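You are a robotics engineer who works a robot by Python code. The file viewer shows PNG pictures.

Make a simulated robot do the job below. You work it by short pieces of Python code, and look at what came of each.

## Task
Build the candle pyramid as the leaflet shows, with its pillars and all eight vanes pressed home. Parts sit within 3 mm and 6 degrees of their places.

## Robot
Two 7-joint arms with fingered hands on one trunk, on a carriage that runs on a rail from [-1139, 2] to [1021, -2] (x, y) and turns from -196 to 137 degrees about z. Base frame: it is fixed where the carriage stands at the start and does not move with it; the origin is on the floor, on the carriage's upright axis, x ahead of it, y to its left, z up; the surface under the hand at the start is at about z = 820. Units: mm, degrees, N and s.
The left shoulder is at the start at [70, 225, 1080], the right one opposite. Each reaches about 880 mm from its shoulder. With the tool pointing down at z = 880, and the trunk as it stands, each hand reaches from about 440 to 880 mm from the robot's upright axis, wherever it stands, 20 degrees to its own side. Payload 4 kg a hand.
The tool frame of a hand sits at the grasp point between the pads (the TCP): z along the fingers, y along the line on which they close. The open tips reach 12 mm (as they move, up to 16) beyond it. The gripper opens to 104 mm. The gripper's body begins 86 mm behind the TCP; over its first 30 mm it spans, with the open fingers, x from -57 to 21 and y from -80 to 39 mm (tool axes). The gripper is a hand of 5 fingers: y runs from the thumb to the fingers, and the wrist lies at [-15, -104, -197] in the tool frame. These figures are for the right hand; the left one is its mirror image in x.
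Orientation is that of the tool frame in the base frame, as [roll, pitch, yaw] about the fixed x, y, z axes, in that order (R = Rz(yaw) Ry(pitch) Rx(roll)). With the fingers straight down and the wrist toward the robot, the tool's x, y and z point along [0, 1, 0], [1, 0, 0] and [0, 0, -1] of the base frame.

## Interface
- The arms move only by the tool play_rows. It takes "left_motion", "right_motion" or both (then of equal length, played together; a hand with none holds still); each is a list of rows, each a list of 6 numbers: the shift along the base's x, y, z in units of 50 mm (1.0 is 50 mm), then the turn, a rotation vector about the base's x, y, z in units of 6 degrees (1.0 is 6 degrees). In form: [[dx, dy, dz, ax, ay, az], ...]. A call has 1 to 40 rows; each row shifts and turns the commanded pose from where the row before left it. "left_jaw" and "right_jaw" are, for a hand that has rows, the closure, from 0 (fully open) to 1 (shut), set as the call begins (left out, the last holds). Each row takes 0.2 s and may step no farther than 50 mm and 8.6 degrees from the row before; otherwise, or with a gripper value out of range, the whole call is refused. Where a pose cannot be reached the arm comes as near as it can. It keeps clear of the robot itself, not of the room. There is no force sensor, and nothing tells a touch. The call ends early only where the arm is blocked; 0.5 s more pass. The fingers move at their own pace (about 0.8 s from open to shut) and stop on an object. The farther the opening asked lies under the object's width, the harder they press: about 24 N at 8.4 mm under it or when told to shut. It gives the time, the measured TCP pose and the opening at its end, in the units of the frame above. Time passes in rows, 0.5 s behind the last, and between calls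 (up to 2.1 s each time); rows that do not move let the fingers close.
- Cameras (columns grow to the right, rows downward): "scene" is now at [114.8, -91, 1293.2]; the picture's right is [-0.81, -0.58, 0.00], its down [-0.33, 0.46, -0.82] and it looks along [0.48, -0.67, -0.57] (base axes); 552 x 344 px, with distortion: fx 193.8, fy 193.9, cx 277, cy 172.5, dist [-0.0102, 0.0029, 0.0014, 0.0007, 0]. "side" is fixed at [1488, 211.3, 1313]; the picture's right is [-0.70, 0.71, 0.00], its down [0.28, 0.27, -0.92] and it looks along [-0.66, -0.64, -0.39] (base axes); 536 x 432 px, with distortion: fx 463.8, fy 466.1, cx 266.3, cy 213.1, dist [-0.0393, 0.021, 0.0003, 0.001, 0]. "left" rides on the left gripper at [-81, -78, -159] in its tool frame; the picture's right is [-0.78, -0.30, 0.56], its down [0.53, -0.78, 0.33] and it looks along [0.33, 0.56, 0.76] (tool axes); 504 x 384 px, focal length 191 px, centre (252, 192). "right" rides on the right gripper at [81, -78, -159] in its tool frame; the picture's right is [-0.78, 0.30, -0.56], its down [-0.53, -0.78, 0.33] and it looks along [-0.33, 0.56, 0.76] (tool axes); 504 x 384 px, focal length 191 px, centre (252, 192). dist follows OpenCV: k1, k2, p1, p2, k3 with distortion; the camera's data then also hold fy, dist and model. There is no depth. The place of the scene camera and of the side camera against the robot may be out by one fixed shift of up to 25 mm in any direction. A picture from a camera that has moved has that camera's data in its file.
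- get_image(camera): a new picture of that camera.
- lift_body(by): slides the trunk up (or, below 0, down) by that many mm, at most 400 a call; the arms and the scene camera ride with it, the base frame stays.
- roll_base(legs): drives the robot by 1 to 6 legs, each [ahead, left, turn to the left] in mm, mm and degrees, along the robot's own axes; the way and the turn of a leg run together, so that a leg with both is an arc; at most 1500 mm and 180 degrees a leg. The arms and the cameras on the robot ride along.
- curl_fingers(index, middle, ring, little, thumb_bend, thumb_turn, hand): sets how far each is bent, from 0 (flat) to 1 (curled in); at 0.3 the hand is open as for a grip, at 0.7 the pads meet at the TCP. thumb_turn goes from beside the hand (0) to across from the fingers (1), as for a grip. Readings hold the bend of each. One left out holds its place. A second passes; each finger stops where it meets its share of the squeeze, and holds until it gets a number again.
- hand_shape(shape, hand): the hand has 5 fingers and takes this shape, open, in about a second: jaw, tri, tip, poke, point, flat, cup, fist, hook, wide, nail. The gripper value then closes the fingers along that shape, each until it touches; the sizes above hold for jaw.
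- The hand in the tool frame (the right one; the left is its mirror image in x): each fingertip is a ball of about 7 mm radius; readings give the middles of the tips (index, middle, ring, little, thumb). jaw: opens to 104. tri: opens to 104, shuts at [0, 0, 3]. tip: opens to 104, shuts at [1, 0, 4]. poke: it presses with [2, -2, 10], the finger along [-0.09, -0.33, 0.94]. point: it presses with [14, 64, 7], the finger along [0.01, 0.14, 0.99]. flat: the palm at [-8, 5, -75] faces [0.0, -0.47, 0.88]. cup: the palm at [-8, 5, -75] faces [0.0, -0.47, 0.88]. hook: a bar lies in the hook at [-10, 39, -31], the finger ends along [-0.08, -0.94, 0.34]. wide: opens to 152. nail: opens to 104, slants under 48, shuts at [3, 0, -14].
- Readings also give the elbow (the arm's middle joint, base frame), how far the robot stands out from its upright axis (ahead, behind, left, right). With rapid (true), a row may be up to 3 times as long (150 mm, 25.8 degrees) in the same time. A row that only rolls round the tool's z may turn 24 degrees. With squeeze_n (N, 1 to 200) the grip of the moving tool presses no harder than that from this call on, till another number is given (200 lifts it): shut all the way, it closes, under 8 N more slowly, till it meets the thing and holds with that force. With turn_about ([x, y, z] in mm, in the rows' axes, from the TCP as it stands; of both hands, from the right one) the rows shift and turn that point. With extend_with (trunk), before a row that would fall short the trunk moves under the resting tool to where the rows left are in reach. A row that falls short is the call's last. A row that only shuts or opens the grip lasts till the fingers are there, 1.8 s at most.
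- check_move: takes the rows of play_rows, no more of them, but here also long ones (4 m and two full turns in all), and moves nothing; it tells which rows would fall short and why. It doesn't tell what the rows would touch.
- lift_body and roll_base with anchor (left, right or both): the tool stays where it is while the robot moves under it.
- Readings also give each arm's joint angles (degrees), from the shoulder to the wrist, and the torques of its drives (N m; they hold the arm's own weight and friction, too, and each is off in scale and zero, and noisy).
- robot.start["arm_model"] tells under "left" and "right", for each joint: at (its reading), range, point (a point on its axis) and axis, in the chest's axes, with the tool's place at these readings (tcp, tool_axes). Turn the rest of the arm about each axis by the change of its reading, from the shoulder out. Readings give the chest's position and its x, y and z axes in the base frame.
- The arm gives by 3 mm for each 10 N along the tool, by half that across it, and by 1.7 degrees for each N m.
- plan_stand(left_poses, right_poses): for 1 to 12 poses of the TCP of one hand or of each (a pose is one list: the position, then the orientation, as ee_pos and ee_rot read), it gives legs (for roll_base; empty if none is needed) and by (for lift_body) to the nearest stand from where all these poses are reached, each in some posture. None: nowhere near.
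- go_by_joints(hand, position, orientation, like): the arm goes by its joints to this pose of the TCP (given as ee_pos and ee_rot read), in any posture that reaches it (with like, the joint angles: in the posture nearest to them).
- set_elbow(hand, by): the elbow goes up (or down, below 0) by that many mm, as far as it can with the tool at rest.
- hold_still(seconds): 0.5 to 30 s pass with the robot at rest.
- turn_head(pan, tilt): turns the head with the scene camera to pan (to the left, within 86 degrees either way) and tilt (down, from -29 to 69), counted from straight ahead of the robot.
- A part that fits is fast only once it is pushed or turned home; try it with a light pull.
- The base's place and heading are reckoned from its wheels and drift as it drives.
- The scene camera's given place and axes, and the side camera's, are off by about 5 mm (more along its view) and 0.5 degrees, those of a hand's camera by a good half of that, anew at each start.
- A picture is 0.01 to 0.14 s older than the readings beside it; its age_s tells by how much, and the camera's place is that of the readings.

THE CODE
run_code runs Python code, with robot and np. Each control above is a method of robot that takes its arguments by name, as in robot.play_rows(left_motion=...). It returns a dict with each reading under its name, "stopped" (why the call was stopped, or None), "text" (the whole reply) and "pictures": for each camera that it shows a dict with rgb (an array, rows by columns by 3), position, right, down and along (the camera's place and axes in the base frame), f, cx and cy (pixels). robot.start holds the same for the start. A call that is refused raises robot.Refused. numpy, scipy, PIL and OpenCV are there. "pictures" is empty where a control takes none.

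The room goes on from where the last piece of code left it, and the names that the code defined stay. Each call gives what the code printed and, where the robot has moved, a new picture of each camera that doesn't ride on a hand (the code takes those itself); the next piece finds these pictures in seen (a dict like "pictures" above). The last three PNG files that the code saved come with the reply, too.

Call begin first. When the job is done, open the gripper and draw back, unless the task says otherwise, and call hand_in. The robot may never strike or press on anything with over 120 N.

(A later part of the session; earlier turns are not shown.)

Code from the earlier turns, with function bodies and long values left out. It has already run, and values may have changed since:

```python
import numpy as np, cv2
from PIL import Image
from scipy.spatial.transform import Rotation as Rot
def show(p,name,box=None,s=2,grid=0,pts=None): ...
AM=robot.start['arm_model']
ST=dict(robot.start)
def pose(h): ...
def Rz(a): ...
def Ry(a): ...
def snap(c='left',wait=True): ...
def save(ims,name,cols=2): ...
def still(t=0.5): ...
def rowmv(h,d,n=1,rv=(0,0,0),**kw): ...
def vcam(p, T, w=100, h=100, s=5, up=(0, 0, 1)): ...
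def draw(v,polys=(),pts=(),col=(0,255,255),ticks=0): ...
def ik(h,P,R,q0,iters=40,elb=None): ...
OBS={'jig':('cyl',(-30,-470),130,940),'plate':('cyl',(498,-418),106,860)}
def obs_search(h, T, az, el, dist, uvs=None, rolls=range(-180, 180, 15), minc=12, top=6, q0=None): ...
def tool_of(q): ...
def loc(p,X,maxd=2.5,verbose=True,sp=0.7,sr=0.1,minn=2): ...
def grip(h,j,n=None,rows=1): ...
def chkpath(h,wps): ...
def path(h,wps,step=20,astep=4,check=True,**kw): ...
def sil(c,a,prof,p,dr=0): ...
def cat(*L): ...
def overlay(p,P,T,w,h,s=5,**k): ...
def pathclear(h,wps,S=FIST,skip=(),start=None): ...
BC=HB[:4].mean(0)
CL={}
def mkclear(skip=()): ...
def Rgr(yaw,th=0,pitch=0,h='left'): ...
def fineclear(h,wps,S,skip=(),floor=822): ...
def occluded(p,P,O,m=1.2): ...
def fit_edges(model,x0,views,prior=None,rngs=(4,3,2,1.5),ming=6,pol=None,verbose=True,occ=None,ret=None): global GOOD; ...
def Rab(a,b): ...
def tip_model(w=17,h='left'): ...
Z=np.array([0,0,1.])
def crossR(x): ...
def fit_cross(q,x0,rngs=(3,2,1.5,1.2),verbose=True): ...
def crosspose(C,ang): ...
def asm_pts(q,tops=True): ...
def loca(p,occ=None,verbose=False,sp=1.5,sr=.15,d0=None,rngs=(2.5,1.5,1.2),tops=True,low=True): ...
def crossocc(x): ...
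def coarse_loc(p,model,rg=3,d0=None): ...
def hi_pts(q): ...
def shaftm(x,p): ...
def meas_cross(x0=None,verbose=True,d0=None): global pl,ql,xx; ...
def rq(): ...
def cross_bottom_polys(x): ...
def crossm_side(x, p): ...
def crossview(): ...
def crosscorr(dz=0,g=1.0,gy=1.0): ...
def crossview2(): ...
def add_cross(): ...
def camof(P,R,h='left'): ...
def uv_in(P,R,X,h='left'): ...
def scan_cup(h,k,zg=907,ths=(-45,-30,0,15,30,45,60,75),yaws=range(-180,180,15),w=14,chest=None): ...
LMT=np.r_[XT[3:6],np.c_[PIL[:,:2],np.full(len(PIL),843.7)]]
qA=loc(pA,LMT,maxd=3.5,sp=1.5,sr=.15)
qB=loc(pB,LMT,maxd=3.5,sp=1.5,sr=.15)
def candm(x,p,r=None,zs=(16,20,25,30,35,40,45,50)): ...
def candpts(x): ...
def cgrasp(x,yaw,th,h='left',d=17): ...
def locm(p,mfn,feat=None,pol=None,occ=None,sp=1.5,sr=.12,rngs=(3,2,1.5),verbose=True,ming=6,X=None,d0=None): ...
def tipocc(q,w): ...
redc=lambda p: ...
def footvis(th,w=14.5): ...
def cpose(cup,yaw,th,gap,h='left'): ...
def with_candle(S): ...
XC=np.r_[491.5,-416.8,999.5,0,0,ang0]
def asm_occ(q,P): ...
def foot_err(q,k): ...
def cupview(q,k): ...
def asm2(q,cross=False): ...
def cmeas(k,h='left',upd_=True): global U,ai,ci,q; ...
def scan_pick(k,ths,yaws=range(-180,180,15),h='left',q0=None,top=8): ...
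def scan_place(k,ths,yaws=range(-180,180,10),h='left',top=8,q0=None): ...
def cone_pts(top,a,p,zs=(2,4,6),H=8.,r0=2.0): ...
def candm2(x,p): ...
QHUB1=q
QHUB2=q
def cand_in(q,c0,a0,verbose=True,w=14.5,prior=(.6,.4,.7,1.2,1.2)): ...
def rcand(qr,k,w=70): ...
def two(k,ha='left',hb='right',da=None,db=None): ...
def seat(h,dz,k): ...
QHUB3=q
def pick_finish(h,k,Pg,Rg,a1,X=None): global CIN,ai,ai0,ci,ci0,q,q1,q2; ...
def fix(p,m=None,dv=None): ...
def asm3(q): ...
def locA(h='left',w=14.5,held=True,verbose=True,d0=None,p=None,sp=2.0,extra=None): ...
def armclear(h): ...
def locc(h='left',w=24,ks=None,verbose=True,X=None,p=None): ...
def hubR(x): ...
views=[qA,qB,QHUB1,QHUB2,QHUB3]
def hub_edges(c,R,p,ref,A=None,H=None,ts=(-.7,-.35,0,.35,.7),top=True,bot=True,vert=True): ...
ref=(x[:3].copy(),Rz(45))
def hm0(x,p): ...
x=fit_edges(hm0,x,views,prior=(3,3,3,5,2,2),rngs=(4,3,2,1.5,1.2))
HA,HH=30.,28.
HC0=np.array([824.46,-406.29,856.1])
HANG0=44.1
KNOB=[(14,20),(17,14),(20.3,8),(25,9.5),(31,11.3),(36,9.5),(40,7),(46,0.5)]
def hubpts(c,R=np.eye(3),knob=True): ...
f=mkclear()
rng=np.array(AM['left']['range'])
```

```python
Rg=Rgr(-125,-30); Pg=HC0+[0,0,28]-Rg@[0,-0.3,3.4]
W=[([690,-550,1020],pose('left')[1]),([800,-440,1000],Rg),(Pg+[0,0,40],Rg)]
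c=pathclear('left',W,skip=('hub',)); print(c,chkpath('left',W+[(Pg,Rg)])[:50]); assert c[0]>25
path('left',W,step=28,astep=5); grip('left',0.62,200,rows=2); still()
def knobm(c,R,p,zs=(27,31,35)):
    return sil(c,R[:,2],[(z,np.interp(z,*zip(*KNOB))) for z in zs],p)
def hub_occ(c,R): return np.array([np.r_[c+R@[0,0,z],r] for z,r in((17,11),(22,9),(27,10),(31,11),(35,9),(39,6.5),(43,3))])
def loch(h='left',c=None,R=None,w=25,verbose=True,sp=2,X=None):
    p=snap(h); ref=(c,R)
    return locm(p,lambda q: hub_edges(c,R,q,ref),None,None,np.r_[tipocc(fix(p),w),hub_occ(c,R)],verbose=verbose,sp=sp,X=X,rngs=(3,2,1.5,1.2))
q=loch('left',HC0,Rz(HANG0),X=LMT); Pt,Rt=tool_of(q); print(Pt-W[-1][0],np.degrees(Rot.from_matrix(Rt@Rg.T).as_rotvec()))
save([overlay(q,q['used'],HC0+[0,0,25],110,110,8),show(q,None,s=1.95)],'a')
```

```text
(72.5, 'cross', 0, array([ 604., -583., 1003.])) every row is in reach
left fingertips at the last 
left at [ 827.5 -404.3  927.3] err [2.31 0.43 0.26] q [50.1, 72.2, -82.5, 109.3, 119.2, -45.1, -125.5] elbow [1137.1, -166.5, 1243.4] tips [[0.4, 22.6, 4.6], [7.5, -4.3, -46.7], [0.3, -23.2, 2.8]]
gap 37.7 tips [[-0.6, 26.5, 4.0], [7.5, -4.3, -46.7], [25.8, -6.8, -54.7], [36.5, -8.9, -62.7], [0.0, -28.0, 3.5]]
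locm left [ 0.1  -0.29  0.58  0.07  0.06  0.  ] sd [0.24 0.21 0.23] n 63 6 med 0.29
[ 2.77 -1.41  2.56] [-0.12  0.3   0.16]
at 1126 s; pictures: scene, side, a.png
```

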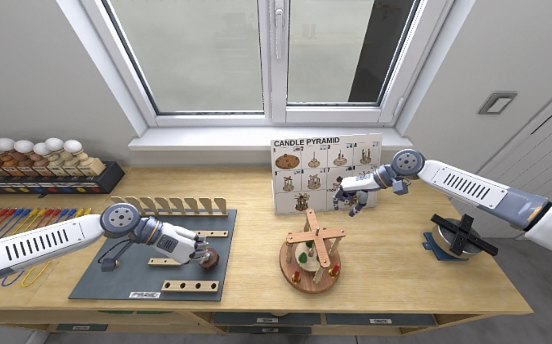

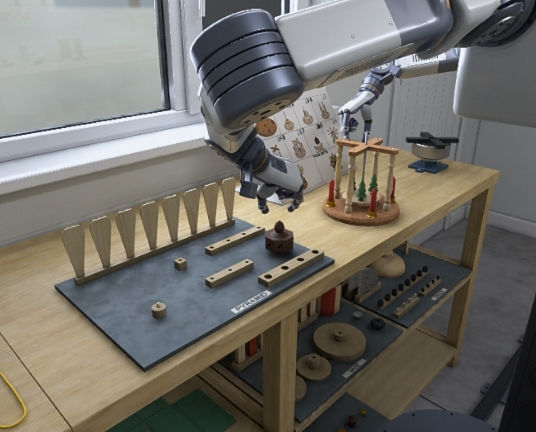

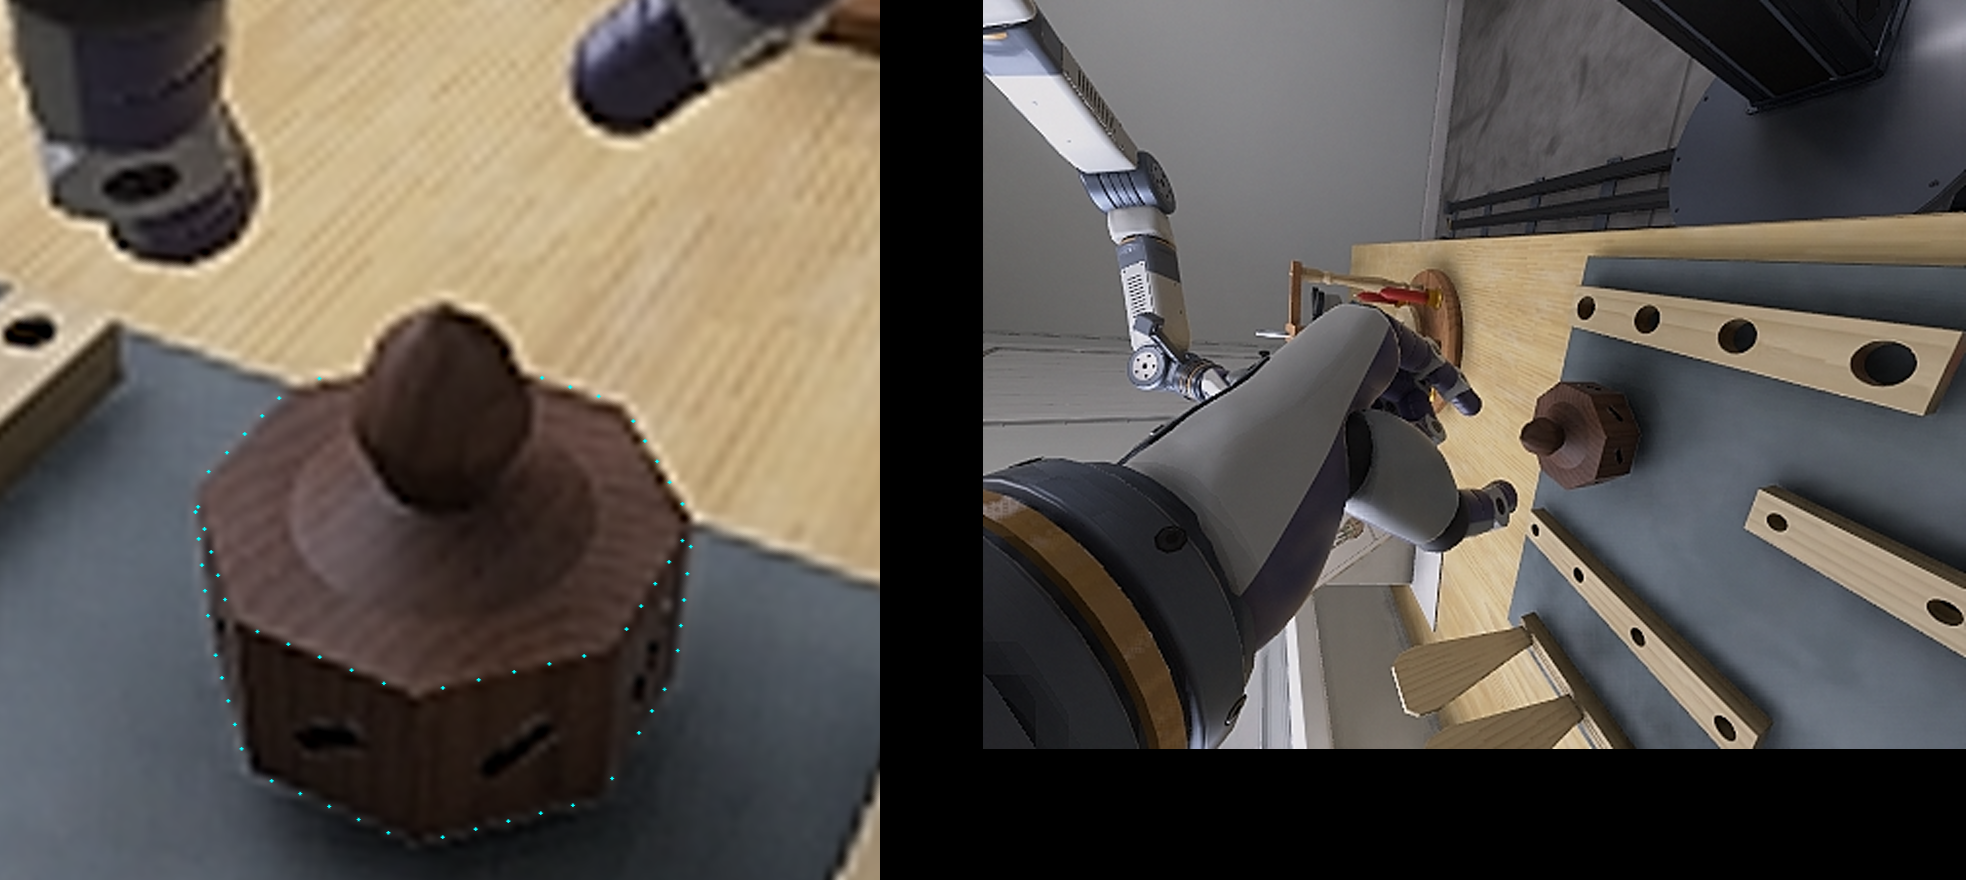

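```python
e=Pg-Pt; rv=np.degrees(Rot.from_matrix(Rg@Rt.T).as_rotvec())
rowmv('left',e+[0,0,35],n=2,rv=rv); rowmv('left',[0,0,-28],n=5); still()
for i in range(3):
    q=loch('left',HC0,Rz(HANG0),X=LMT); Pt,Rt=tool_of(q); e=Pg-Pt; print('err',e)
    if np.linalg.norm(e[:2])<0.7 and abs(e[2])<0.9: break
    rowmv('left',e*[.75,.75,1 if i==0 else .75],n=3); still()
assert np.linalg.norm(e[:2])<1.3
im0=overlay(q,q['used'],HC0+[0,0,15],100,100,6.5)
grip('left',1.0,6,rows=3); still()
q1=loch('left',HC0,Rz(HANG0),X=LMT,w=18); Pt,Rt=tool_of(q1); hb0=Rt.T@(HC0-Pt); hR0=Rt.T@Rz(HANG0)
rowmv('left',[0,0,10],n=3); rowmv('left',[0,0,30],n=5); still(); print(ST['left_fingertips'],ST['left_finger_gap'])
def hub_in(q,hb,hR,w=18,verbose=True,prior=(1,1,1,2,2,2)):
    Pt,Rt=tool_of(q); c0=Pt+Rt@hb; R0=Rt@hR
    def m(x,p): return hub_edges(c0+x[:3],Rot.from_rotvec(np.radians(x[3:])).as_matrix()@R0,p,(c0,R0))
    x=fit_edges(m,np.zeros(6),[q],prior=prior,rngs=(3,2,1.5,1.2),occ=np.r_[tipocc(q,w),hub_occ(c0,R0)],verbose=verbose)
    c=c0+x[:3]; R=Rot.from_rotvec(np.radians(x[3:])).as_matrix()@R0
    return Rt.T@(c-Pt),Rt.T@R,m(x,q)[0][GOOD[0]]
q2=loc(snap(),LMT,sp=1.5,sr=.15); hb,hR,U=hub_in(q2,hb0,hR0); print(hb0,hb); Pt,Rt=tool_of(q2)
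save([im0,overlay(q1,q1['used'],HC0+[0,0,15],100,100,6.5),overlay(q2,U,Pt+Rt@hb-[0,0,15],130,130,5)],'a',3)
```

```text
locm left [-0.36 -1.4  -0.29  0.02  0.01 -0.07] sd [0.22 0.18 0.21] n 57 5 med 0.27
err [ 0.56  0.47 -5.81]
locm left [-1.54 -1.73  0.92  0.03 -0.05  0.04] sd [0.21 0.18 0.19] n 52 5 med 0.26
err [ 0.45 -0.48 -0.57]
gap 14.9 tips [[-0.5, 12.7, 5.0], [8.1, -3.0, -56.3], [25.6, -6.4, -63.0], [35.5, -7.6, -69.5], [0.2, -19.4, 2.9]]
locm left [-1.67 -1.78  1.37  0.09 -0.07  0.03] sd [0.21 0.19 0.2 ] n 54 5 med 0.37
[[-1.3, 12.8, 3.5], [7.8, -2.1, -57.5], [24.9, -3.7, -66.3], [37.3, -5.5, -71.2], [-1.1, -19.0, 3.6]] 14.8
loc n 4 dv [-0.26 -0.48  0.68  0.   -0.03  0.02] res [0.03 0.05 0.04 0.12]
fit [ 0.28 -0.17 -0.57  0.54 -0.13 -1.51] sd [0.25 0.15 0.3  0.3  0.27 0.47] ['55/70 med 0.11']
[-14.28  -1.06  28.46] [-14.58  -1.39  28.95]
at 1136 s; pictures: scene, side, a.png
```

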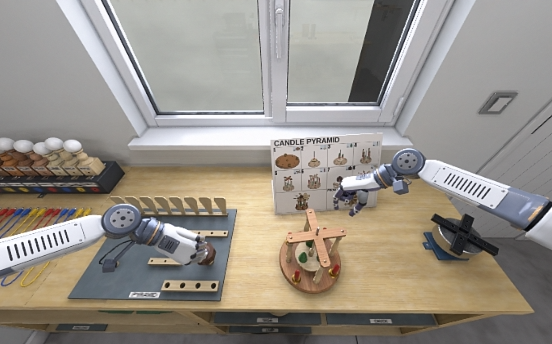

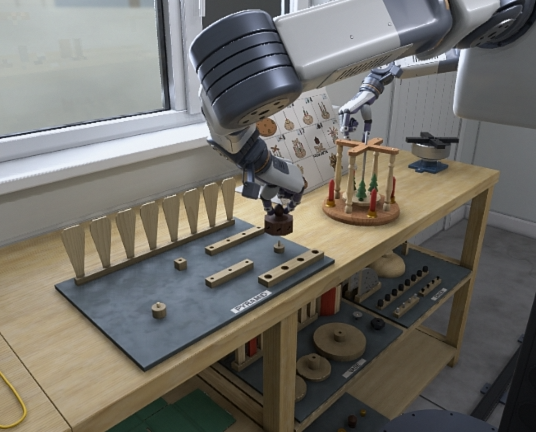

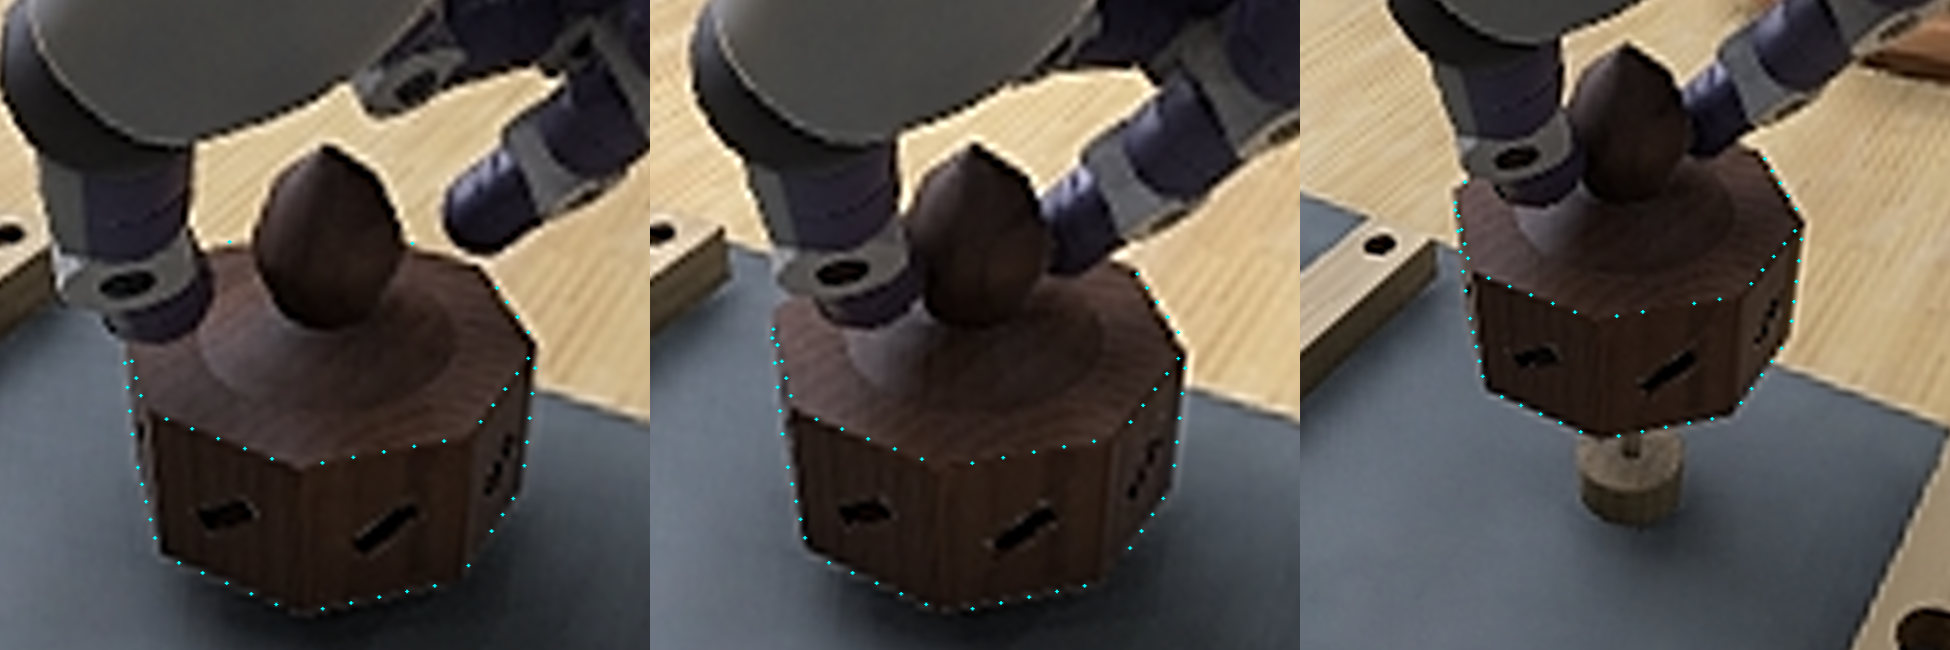

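```python
CL.pop('hub',None); OBS['hub']=('cyl',(824,-406),12,865)
for az in(150,170):
    print(az); o=obs_search('right',np.r_[BC[:2],1030],az,-3,200,top=5,minc=30,q0=[0,45,-10,95,130,-65,-110])
    if az==150: o150=o
```

```text
150
65 P [ 388. -465. 1126.] q [ -18.   25.   12.  120.  134.  -47. -147.] (88.9, 'cross', 7) (122, 110) roll -45 mg 24
65 P [ 378. -485. 1099.] q [ -17.   29.    9.  115.  136.  -41. -136.] (77.3, 'cross', 2) (122, 110) roll -30 mg 28
65 P [ 372. -498. 1066.] q [ -15.   31.    6.  111.  136.  -38. -124.] (62.8, 'cross', 2) (122, 110) roll -15 mg 28
65 P [ 371. -504. 1031.] q [ -14.   33.    2.  107.  137.  -35. -112.] (50.5, 'cross', 2) (122, 110) roll 0 mg 27
65 P [ 439. -416. 1136.] q [ -15.   29.    7.  119.  136.  -63. -152.] (88.9, 'cross', 7) (122, 190) roll -60 mg 20
170
65 P [ 410. -497. 1126.] q [  -0.   31.    3.  103.  138.  -64. -142.] (88.9, 'cross', 7) (122, 110) roll -45 mg 26
65 P [ 408. -520. 1099.] q [   2.   32.   -0.   98.  137.  -61. -130.] (77.3, 'cross', 2) (122, 110) roll -30 mg 27
65 P [ 407. -535. 1066.] q [   4.   33.   -4.   94.  136.  -58. -118.] (62.8, 'cross', 2) (122, 110) roll -15 mg 28
65 P [ 408. -541. 1031.] q [   6.   34.   -8.   90.  135.  -55. -106.] (50.5, 'cross', 2) (122, 110) roll 0 mg 29
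65 P [ 442. -435. 1136.] q [   3.   31.   -0.  103.  141.  -82. -146.] (88.0, 'P1', 2) (122, 190) roll -60 mg 23
at 1136 s; pictures: none, as the robot has not moved
```

```python
oo=[x for x in o150 if x[5]==(122,110) and x[6]==0][0]; Pv,Rv=oo[1],oo[2]
Wr=[([345,-505,1020],pose('right')[1]),(Pv+[-25,0,5],Rv),(Pv,Rv)]
c=pathclear('right',Wr,skip=('cross',)); c2=fineclear('right',Wr,tip_model(24,'right')); print(c,c2,chkpath('right',Wr)[:40]); assert c[0]>15 and c2[0][0]>15
path('right',Wr,step=25,astep=5)
PvR,RvR=Pv,Rv
def hubpose(zb,yaw=-125):
    R=Rgr(yaw,-30); R=Rab(R@hR[:,2],Z)@R; return np.r_[BC[:2],zb+14]-R@hb,R
Ph,Rh=hubpose(1052)
W=[([800,-410,1000],Rh),([650,-420,1100],Rh),(Ph+[60,0,5],Rh),(Ph,Rh)]
S=np.r_[tip_model(18),np.array(hubpts(hb,hR))]
c=fineclear('left',W,S); print(c,chkpath('left',W+[(Ph-[0,0,45],Rh)])[:40]); assert c[0][0]>12
path('left',W,step=20); still()
pl=snap('left'); pr=snap('right')
save([vcam(fix(pl),np.r_[BC[:2],1035],200,200,4.5)['rgb'],vcam(fix(pr),np.r_[BC[:2],1035],200,200,4.5)['rgb']],'a')
```

```text
(53.6, 'P1', 2, array([ 371., -504., 1031.])) ((66.9, 'cross', [3.0, -36.0, -24.0]), [371.0, -504.0, 1031.0]) every row is in reach
right fingertips a
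right at [ 370.7 -507.6 1030. ] err [ 0.1  -3.18 -1.21] q [-13.7, 36.0, 0.0, 106.9, 141.7, -32.7, -115.4] elbow [170.1, -28.4, 1045.7] tips [[0.7, 23.2, 4.0], [-9.1, -4.5, -48.2], [-0.5, -24.2, 3.4]]
((18.7, 'shaft', [-8.0, 21.0, 44.0]), [514.0, -414.0, 1100.0]) every row is in reach
left fingertips at
left at [ 490.7 -412.9 1096.6] err [-1.16  1.3  -1.73] q [79.0, 24.5, -86.9, 115.2, 81.5, -46.8, -46.1] elbow [946.2, -380.5, 1263.6] tips [[-1.3, 12.8, 3.5], [7.8, -2.1, -57.5], [-1.1, -19.0, 3.6]]
at 1146 s; pictures: scene, side, a.png
```

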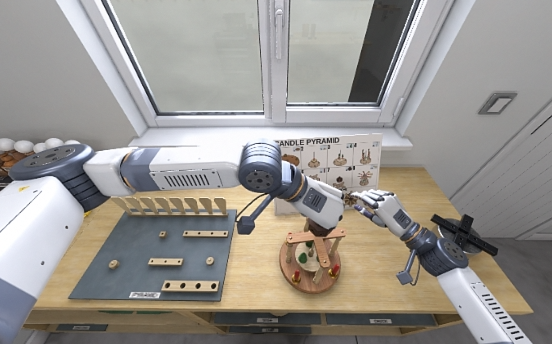

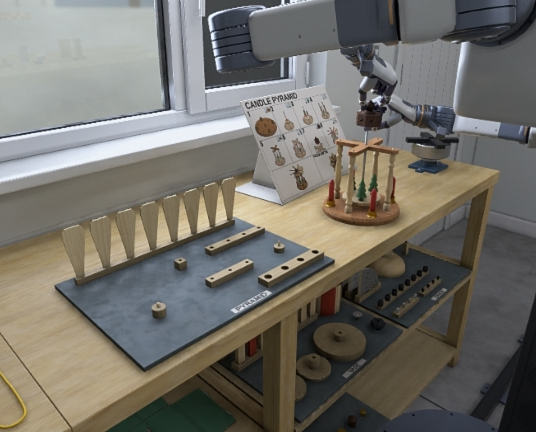

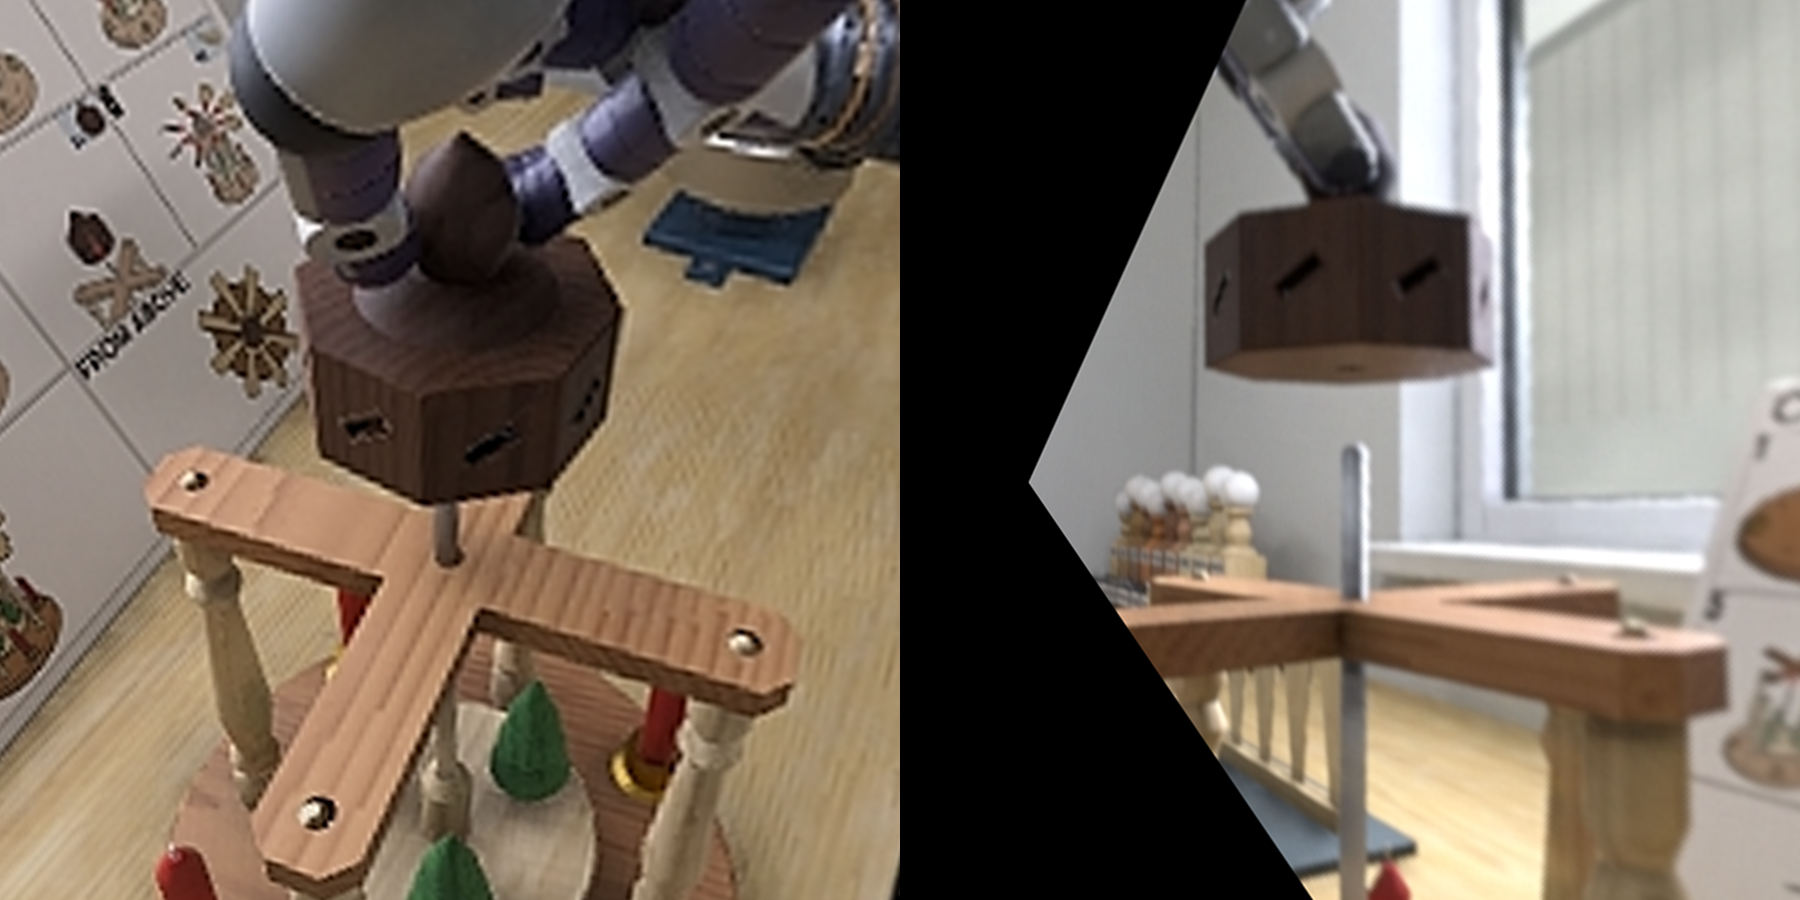

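```python
def cross_edges(q,x=None,ref=None,dims=(12,84,77,5)):
    x=XC if x is None else x; R=crossR(x); c=x[:3]; n=R[:,2]; L=[]; hw,Le,Lc,we=dims; xr=x if ref is None else ref; Rr_=crossR(xr); C=q['position']
    for k in range(4):
        segs=[((16,hw),(Lc,hw),(0,1),(.1,.3,.5,.7,.92)),((16,-hw),(Lc,-hw),(0,-1),(.1,.3,.5,.7,.92)),((Le,-we),(Le,we),(1,0),(.3,.7)),((Lc,hw),(Le,we),(.707,.707),(.5,)),((Lc,-hw),(Le,-we),(.707,-.707),(.5,))]
        A=R@Rz(90*k); Ar=Rr_@Rz(90*k)
        for a,b,nn,ts in segs:
            a=np.r_[a,0.];b=np.r_[b,0.];nn=np.r_[nn,0.]; P=np.array([c+A@(a+(b-a)*t) for t in ts]); tg=A@(b-a)/np.linalg.norm(b-a)
            vis=(C-(xr[:3]+Ar@(a+b)/2))@(Ar@nn)>0; above=C[2]>xr[2]
            if vis or above: L.append((P,P+(n if vis else A@nn),P+tg))
            if vis: Q=P-8*n; L.append((Q,Q-n,Q+tg))
    return cat(*L)
def selfocc_cross(q,P):
    # points of the cross hidden by its other arms
    O=crossocc(XC); O=np.c_[O[:,:3],np.full(len(O),4.0)]; d=q['position']-P; d/=np.linalg.norm(d,axis=1)[:,None]
    return occluded(q,P+d*9,O,0)
def hub_solid(c,R): return np.r_[np.array(hubpts(c,R)),hub_occ(c,R),[np.r_[c+R@[r*np.cos(t),r*np.sin(t),0],14] for r in(0,16) for t in np.linspace(0,6.28,12)]]
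def locX(h,p=None,occ=None,d0=None,verbose=True,sp=3,w=18,pil=True):
    p=snap(h) if p is None else p; O=tipocc(fix(p,dv=d0),w); O=O if occ is None else np.r_[O,occ]
    def m(q):
        P,Po,Pt=cross_edges(q); k=~selfocc_cross(q,P); L=[(P[k],Po[k],Pt[k])]
        if pil: L.append(asm3(q))
        return cat(*L)
    return locm(p,m,None,None,O,sp=sp,sr=.15,rngs=(4,3,2,1.5,1.2) if d0 is None else (2.5,1.5,1.2),verbose=verbose,ming=6,d0=d0)
Pt,Rt=tool_of(fix(pl)); O=hub_solid(Pt+Rt@hb,Rt@hR)
ql=locX('left',pl,O); qr=locX('right',pr,O,w=24)
hb,hR,U=hub_in(ql,hb,hR); Pt,Rt=tool_of(ql); c=Pt+Rt@hb; R=Rt@hR; print('hub',c-np.r_[BC[:2],14],'tilt',np.degrees(R[:2,2]),'ang',np.degrees(np.arctan2(R[1,0],R[0,0])))
Ur=hub_edges(c,R,qr,(c,R))[0]; St=sil(np.r_[BC[:2],0],Z,[(z,3) for z in(1005,1015,1025,1033)],qr)[0]
save([overlay(ql,np.r_[ql['used'],U,sil(np.r_[BC[:2],0],Z,[(z,3) for z in(1002,1008)],ql)[0]],np.r_[BC[:2],1025],180,180,5.5),overlay(qr,np.r_[qr['used'],Ur,St],np.r_[BC[:2],1035],140,140,7)],'a')
```

```text
locm left [-1.56 -0.46 -1.07  0.17  0.13  0.14] sd [0.27 0.24 0.23] n 149 0 med 0.29
locm right [ 1.76 -1.74 -1.45  0.14 -0.11  0.17] sd [0.28 0.37 0.2 ] n 88 0 med 0.62
fit [-0.81 -0.85 -0.69  0.21 -0.03 -2.49] sd [0.27 0.15 0.32 0.28 0.28 0.47] ['55/70 med 0.12']
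hub [  -2.91    0.09 1048.38] tilt [ 0.28 -0.5 ] ang 39.853783763960784
at 1146 s; pictures: a.png
```

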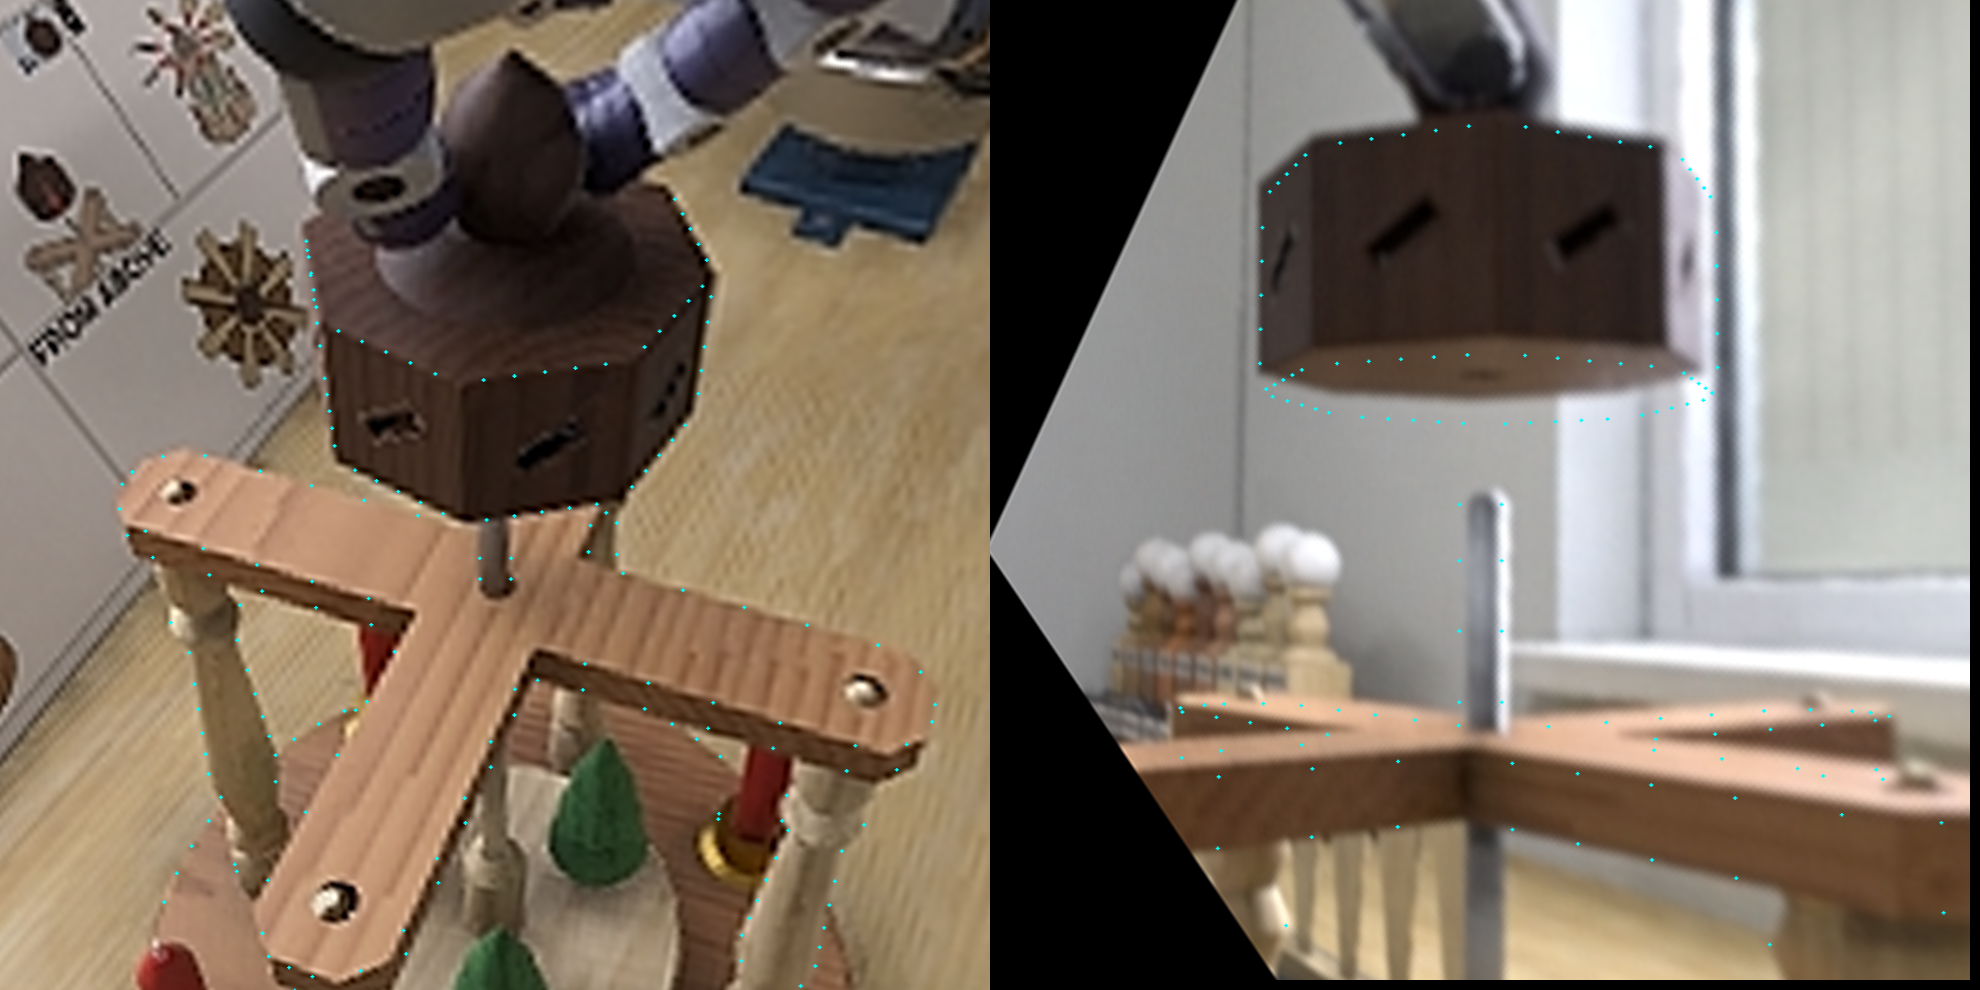

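```python
rowmv('left',[0.5,-1.3,-13.5],n=4); still()
def hubview():
    global ql,qr
    pl=snap('left'); Pt,Rt=tool_of(fix(pl,dv=ql['dv'])); O=hub_solid(Pt+Rt@hb,Rt@hR)
    ql=locX('left',pl,O,d0=ql['dv'],verbose=False); b,Rb,U=hub_in(ql,hb,hR,verbose=False); Pt,Rt=tool_of(ql); c=Pt+Rt@b; R=Rt@Rb
    v=vcam(ql,np.r_[BC[:2],1025],90,90,10); print('hub',c-np.r_[BC[:2],14],'tilt',np.degrees(R[:2,2]),'lateral',(c-np.r_[BC[:2],0])@v['right'],v['right'],'in hand',b)
    qr=fix(snap('right'),dv=qr['dv'])
    save([draw(v,[np.array([np.r_[BC[:2],999.5],np.r_[BC[:2],1080]])],ticks=50),draw(vcam(qr,np.r_[BC[:2],1035],90,90,10),ticks=50)],'a')
hubview()
```

```text
hub [  -2.98   -2.22 1035.72] tilt [ 0.29 -0.47] lateral -0.5347536241972207 [-0.48  0.88  0.  ] in hand [-13.86  -1.19  30.26]
at 1147 s; pictures: scene, side, a.png
```

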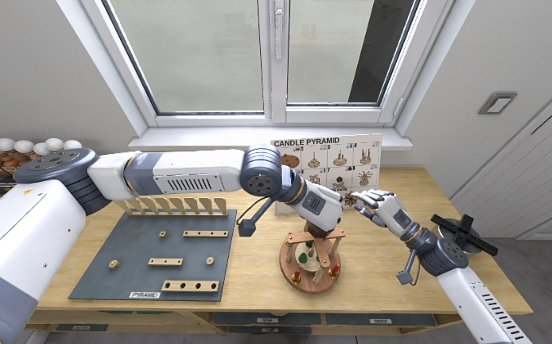

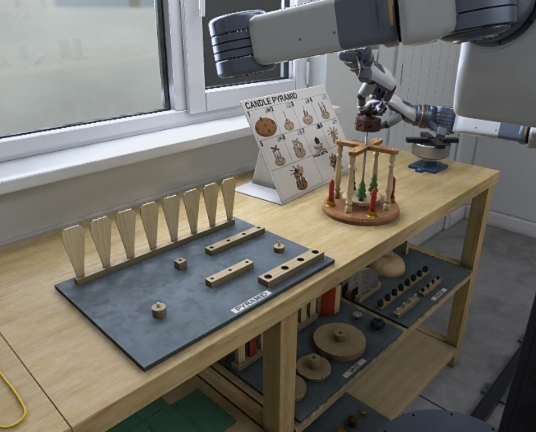

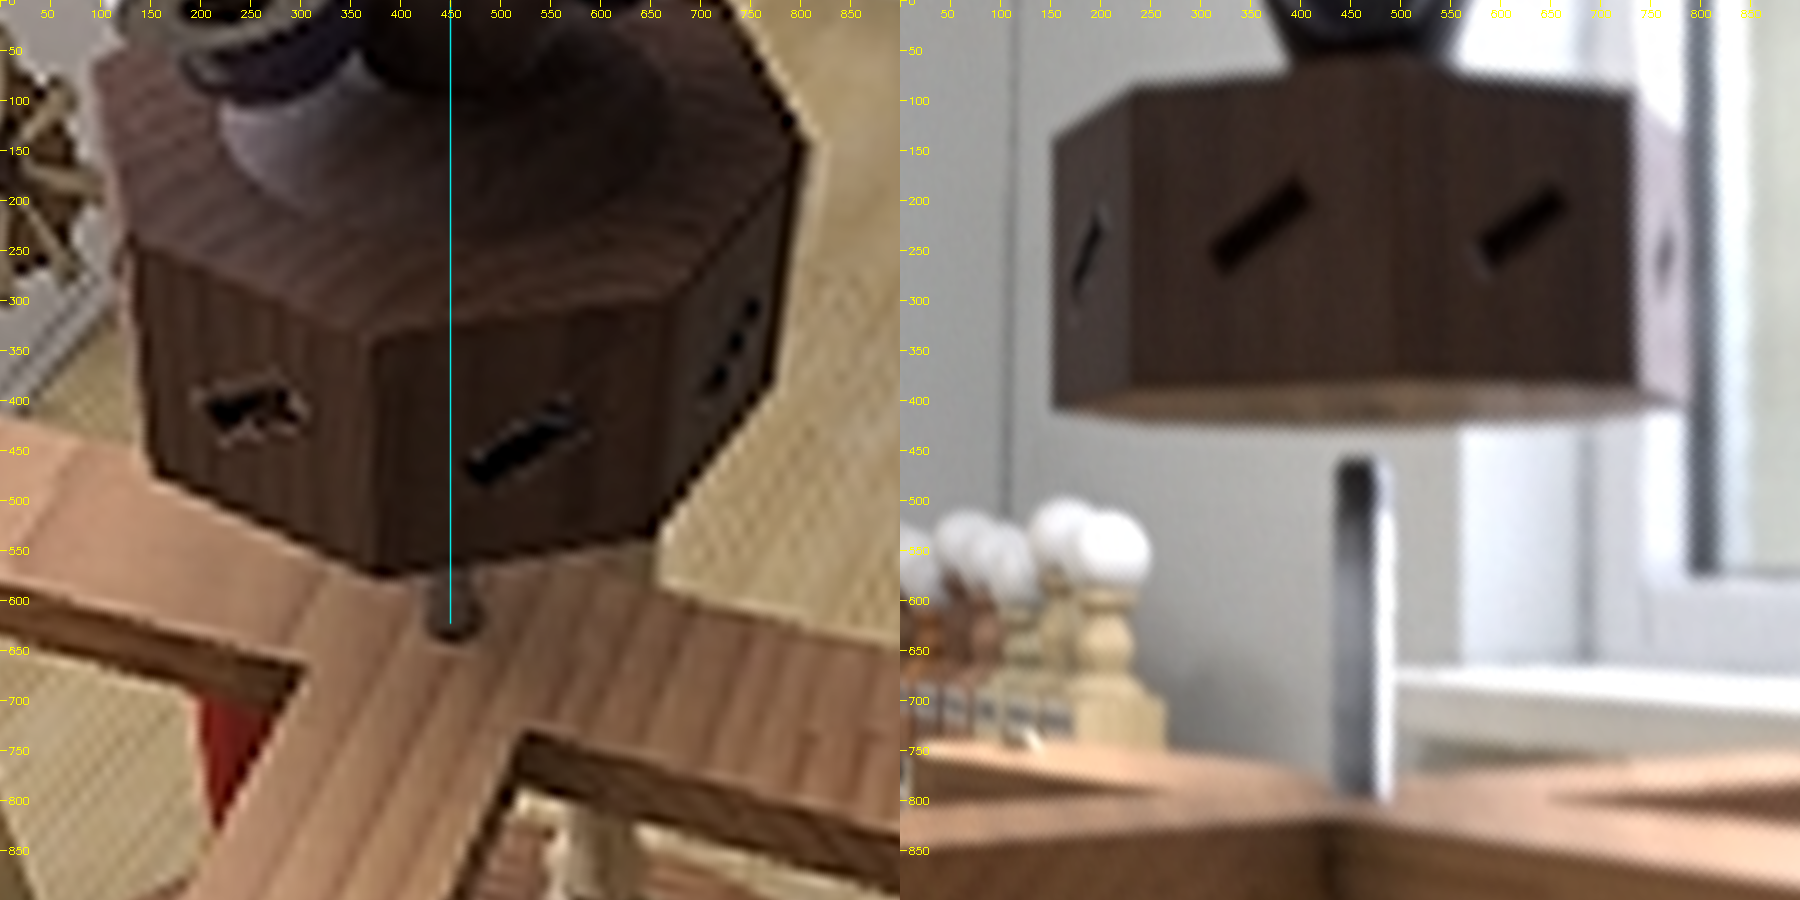

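```python
rowmv('left',[-0.1,0.85,-3],n=3); still(); hubview()
```

```text
hub [  -2.37   -2.33 1032.83] tilt [ 0.18 -0.39] lateral -0.924051363194802 [-0.48  0.88  0.  ] in hand [-13.85  -1.12  30.41]
at 1149 s; pictures: scene, side, a.png
```

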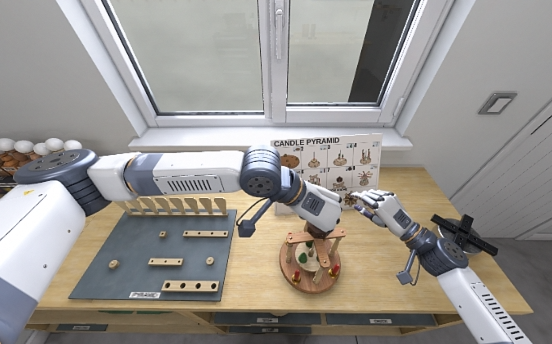

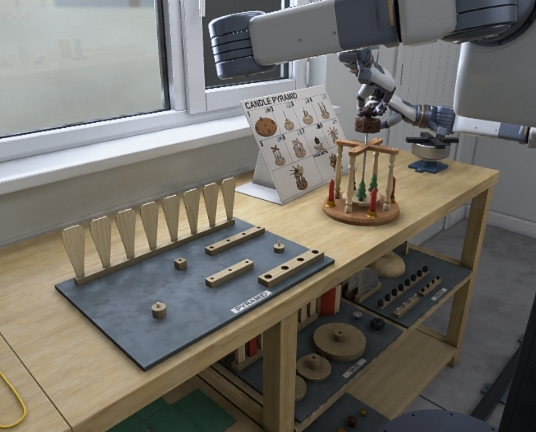

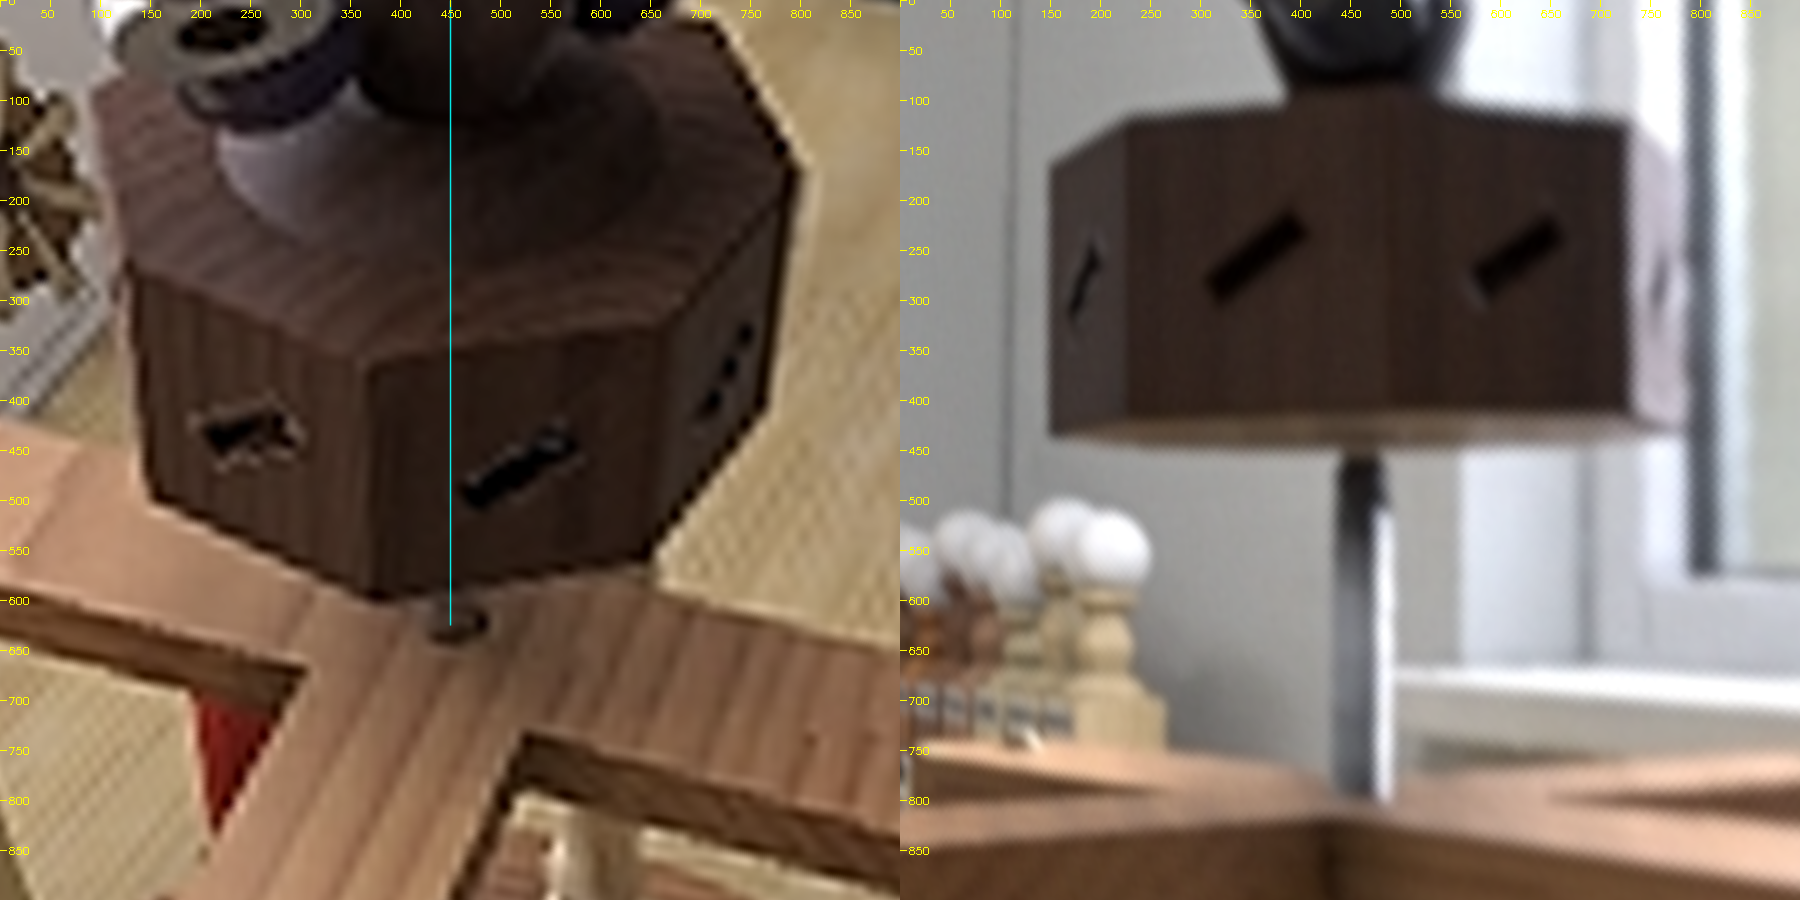

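```python
rowmv('left',[-0.65,0.85,-0.8],n=2); still(); hubview(); imA=np.array(Image.open('a.png'))
```

```text
hub [  -3.12   -0.38 1032.07] tilt [ 1.04 -1.34] lateral 1.1733635169385452 [-0.48  0.88  0.  ] in hand [-14.36  -0.98  29.96]
at 1150 s; pictures: scene, side, a.png
```

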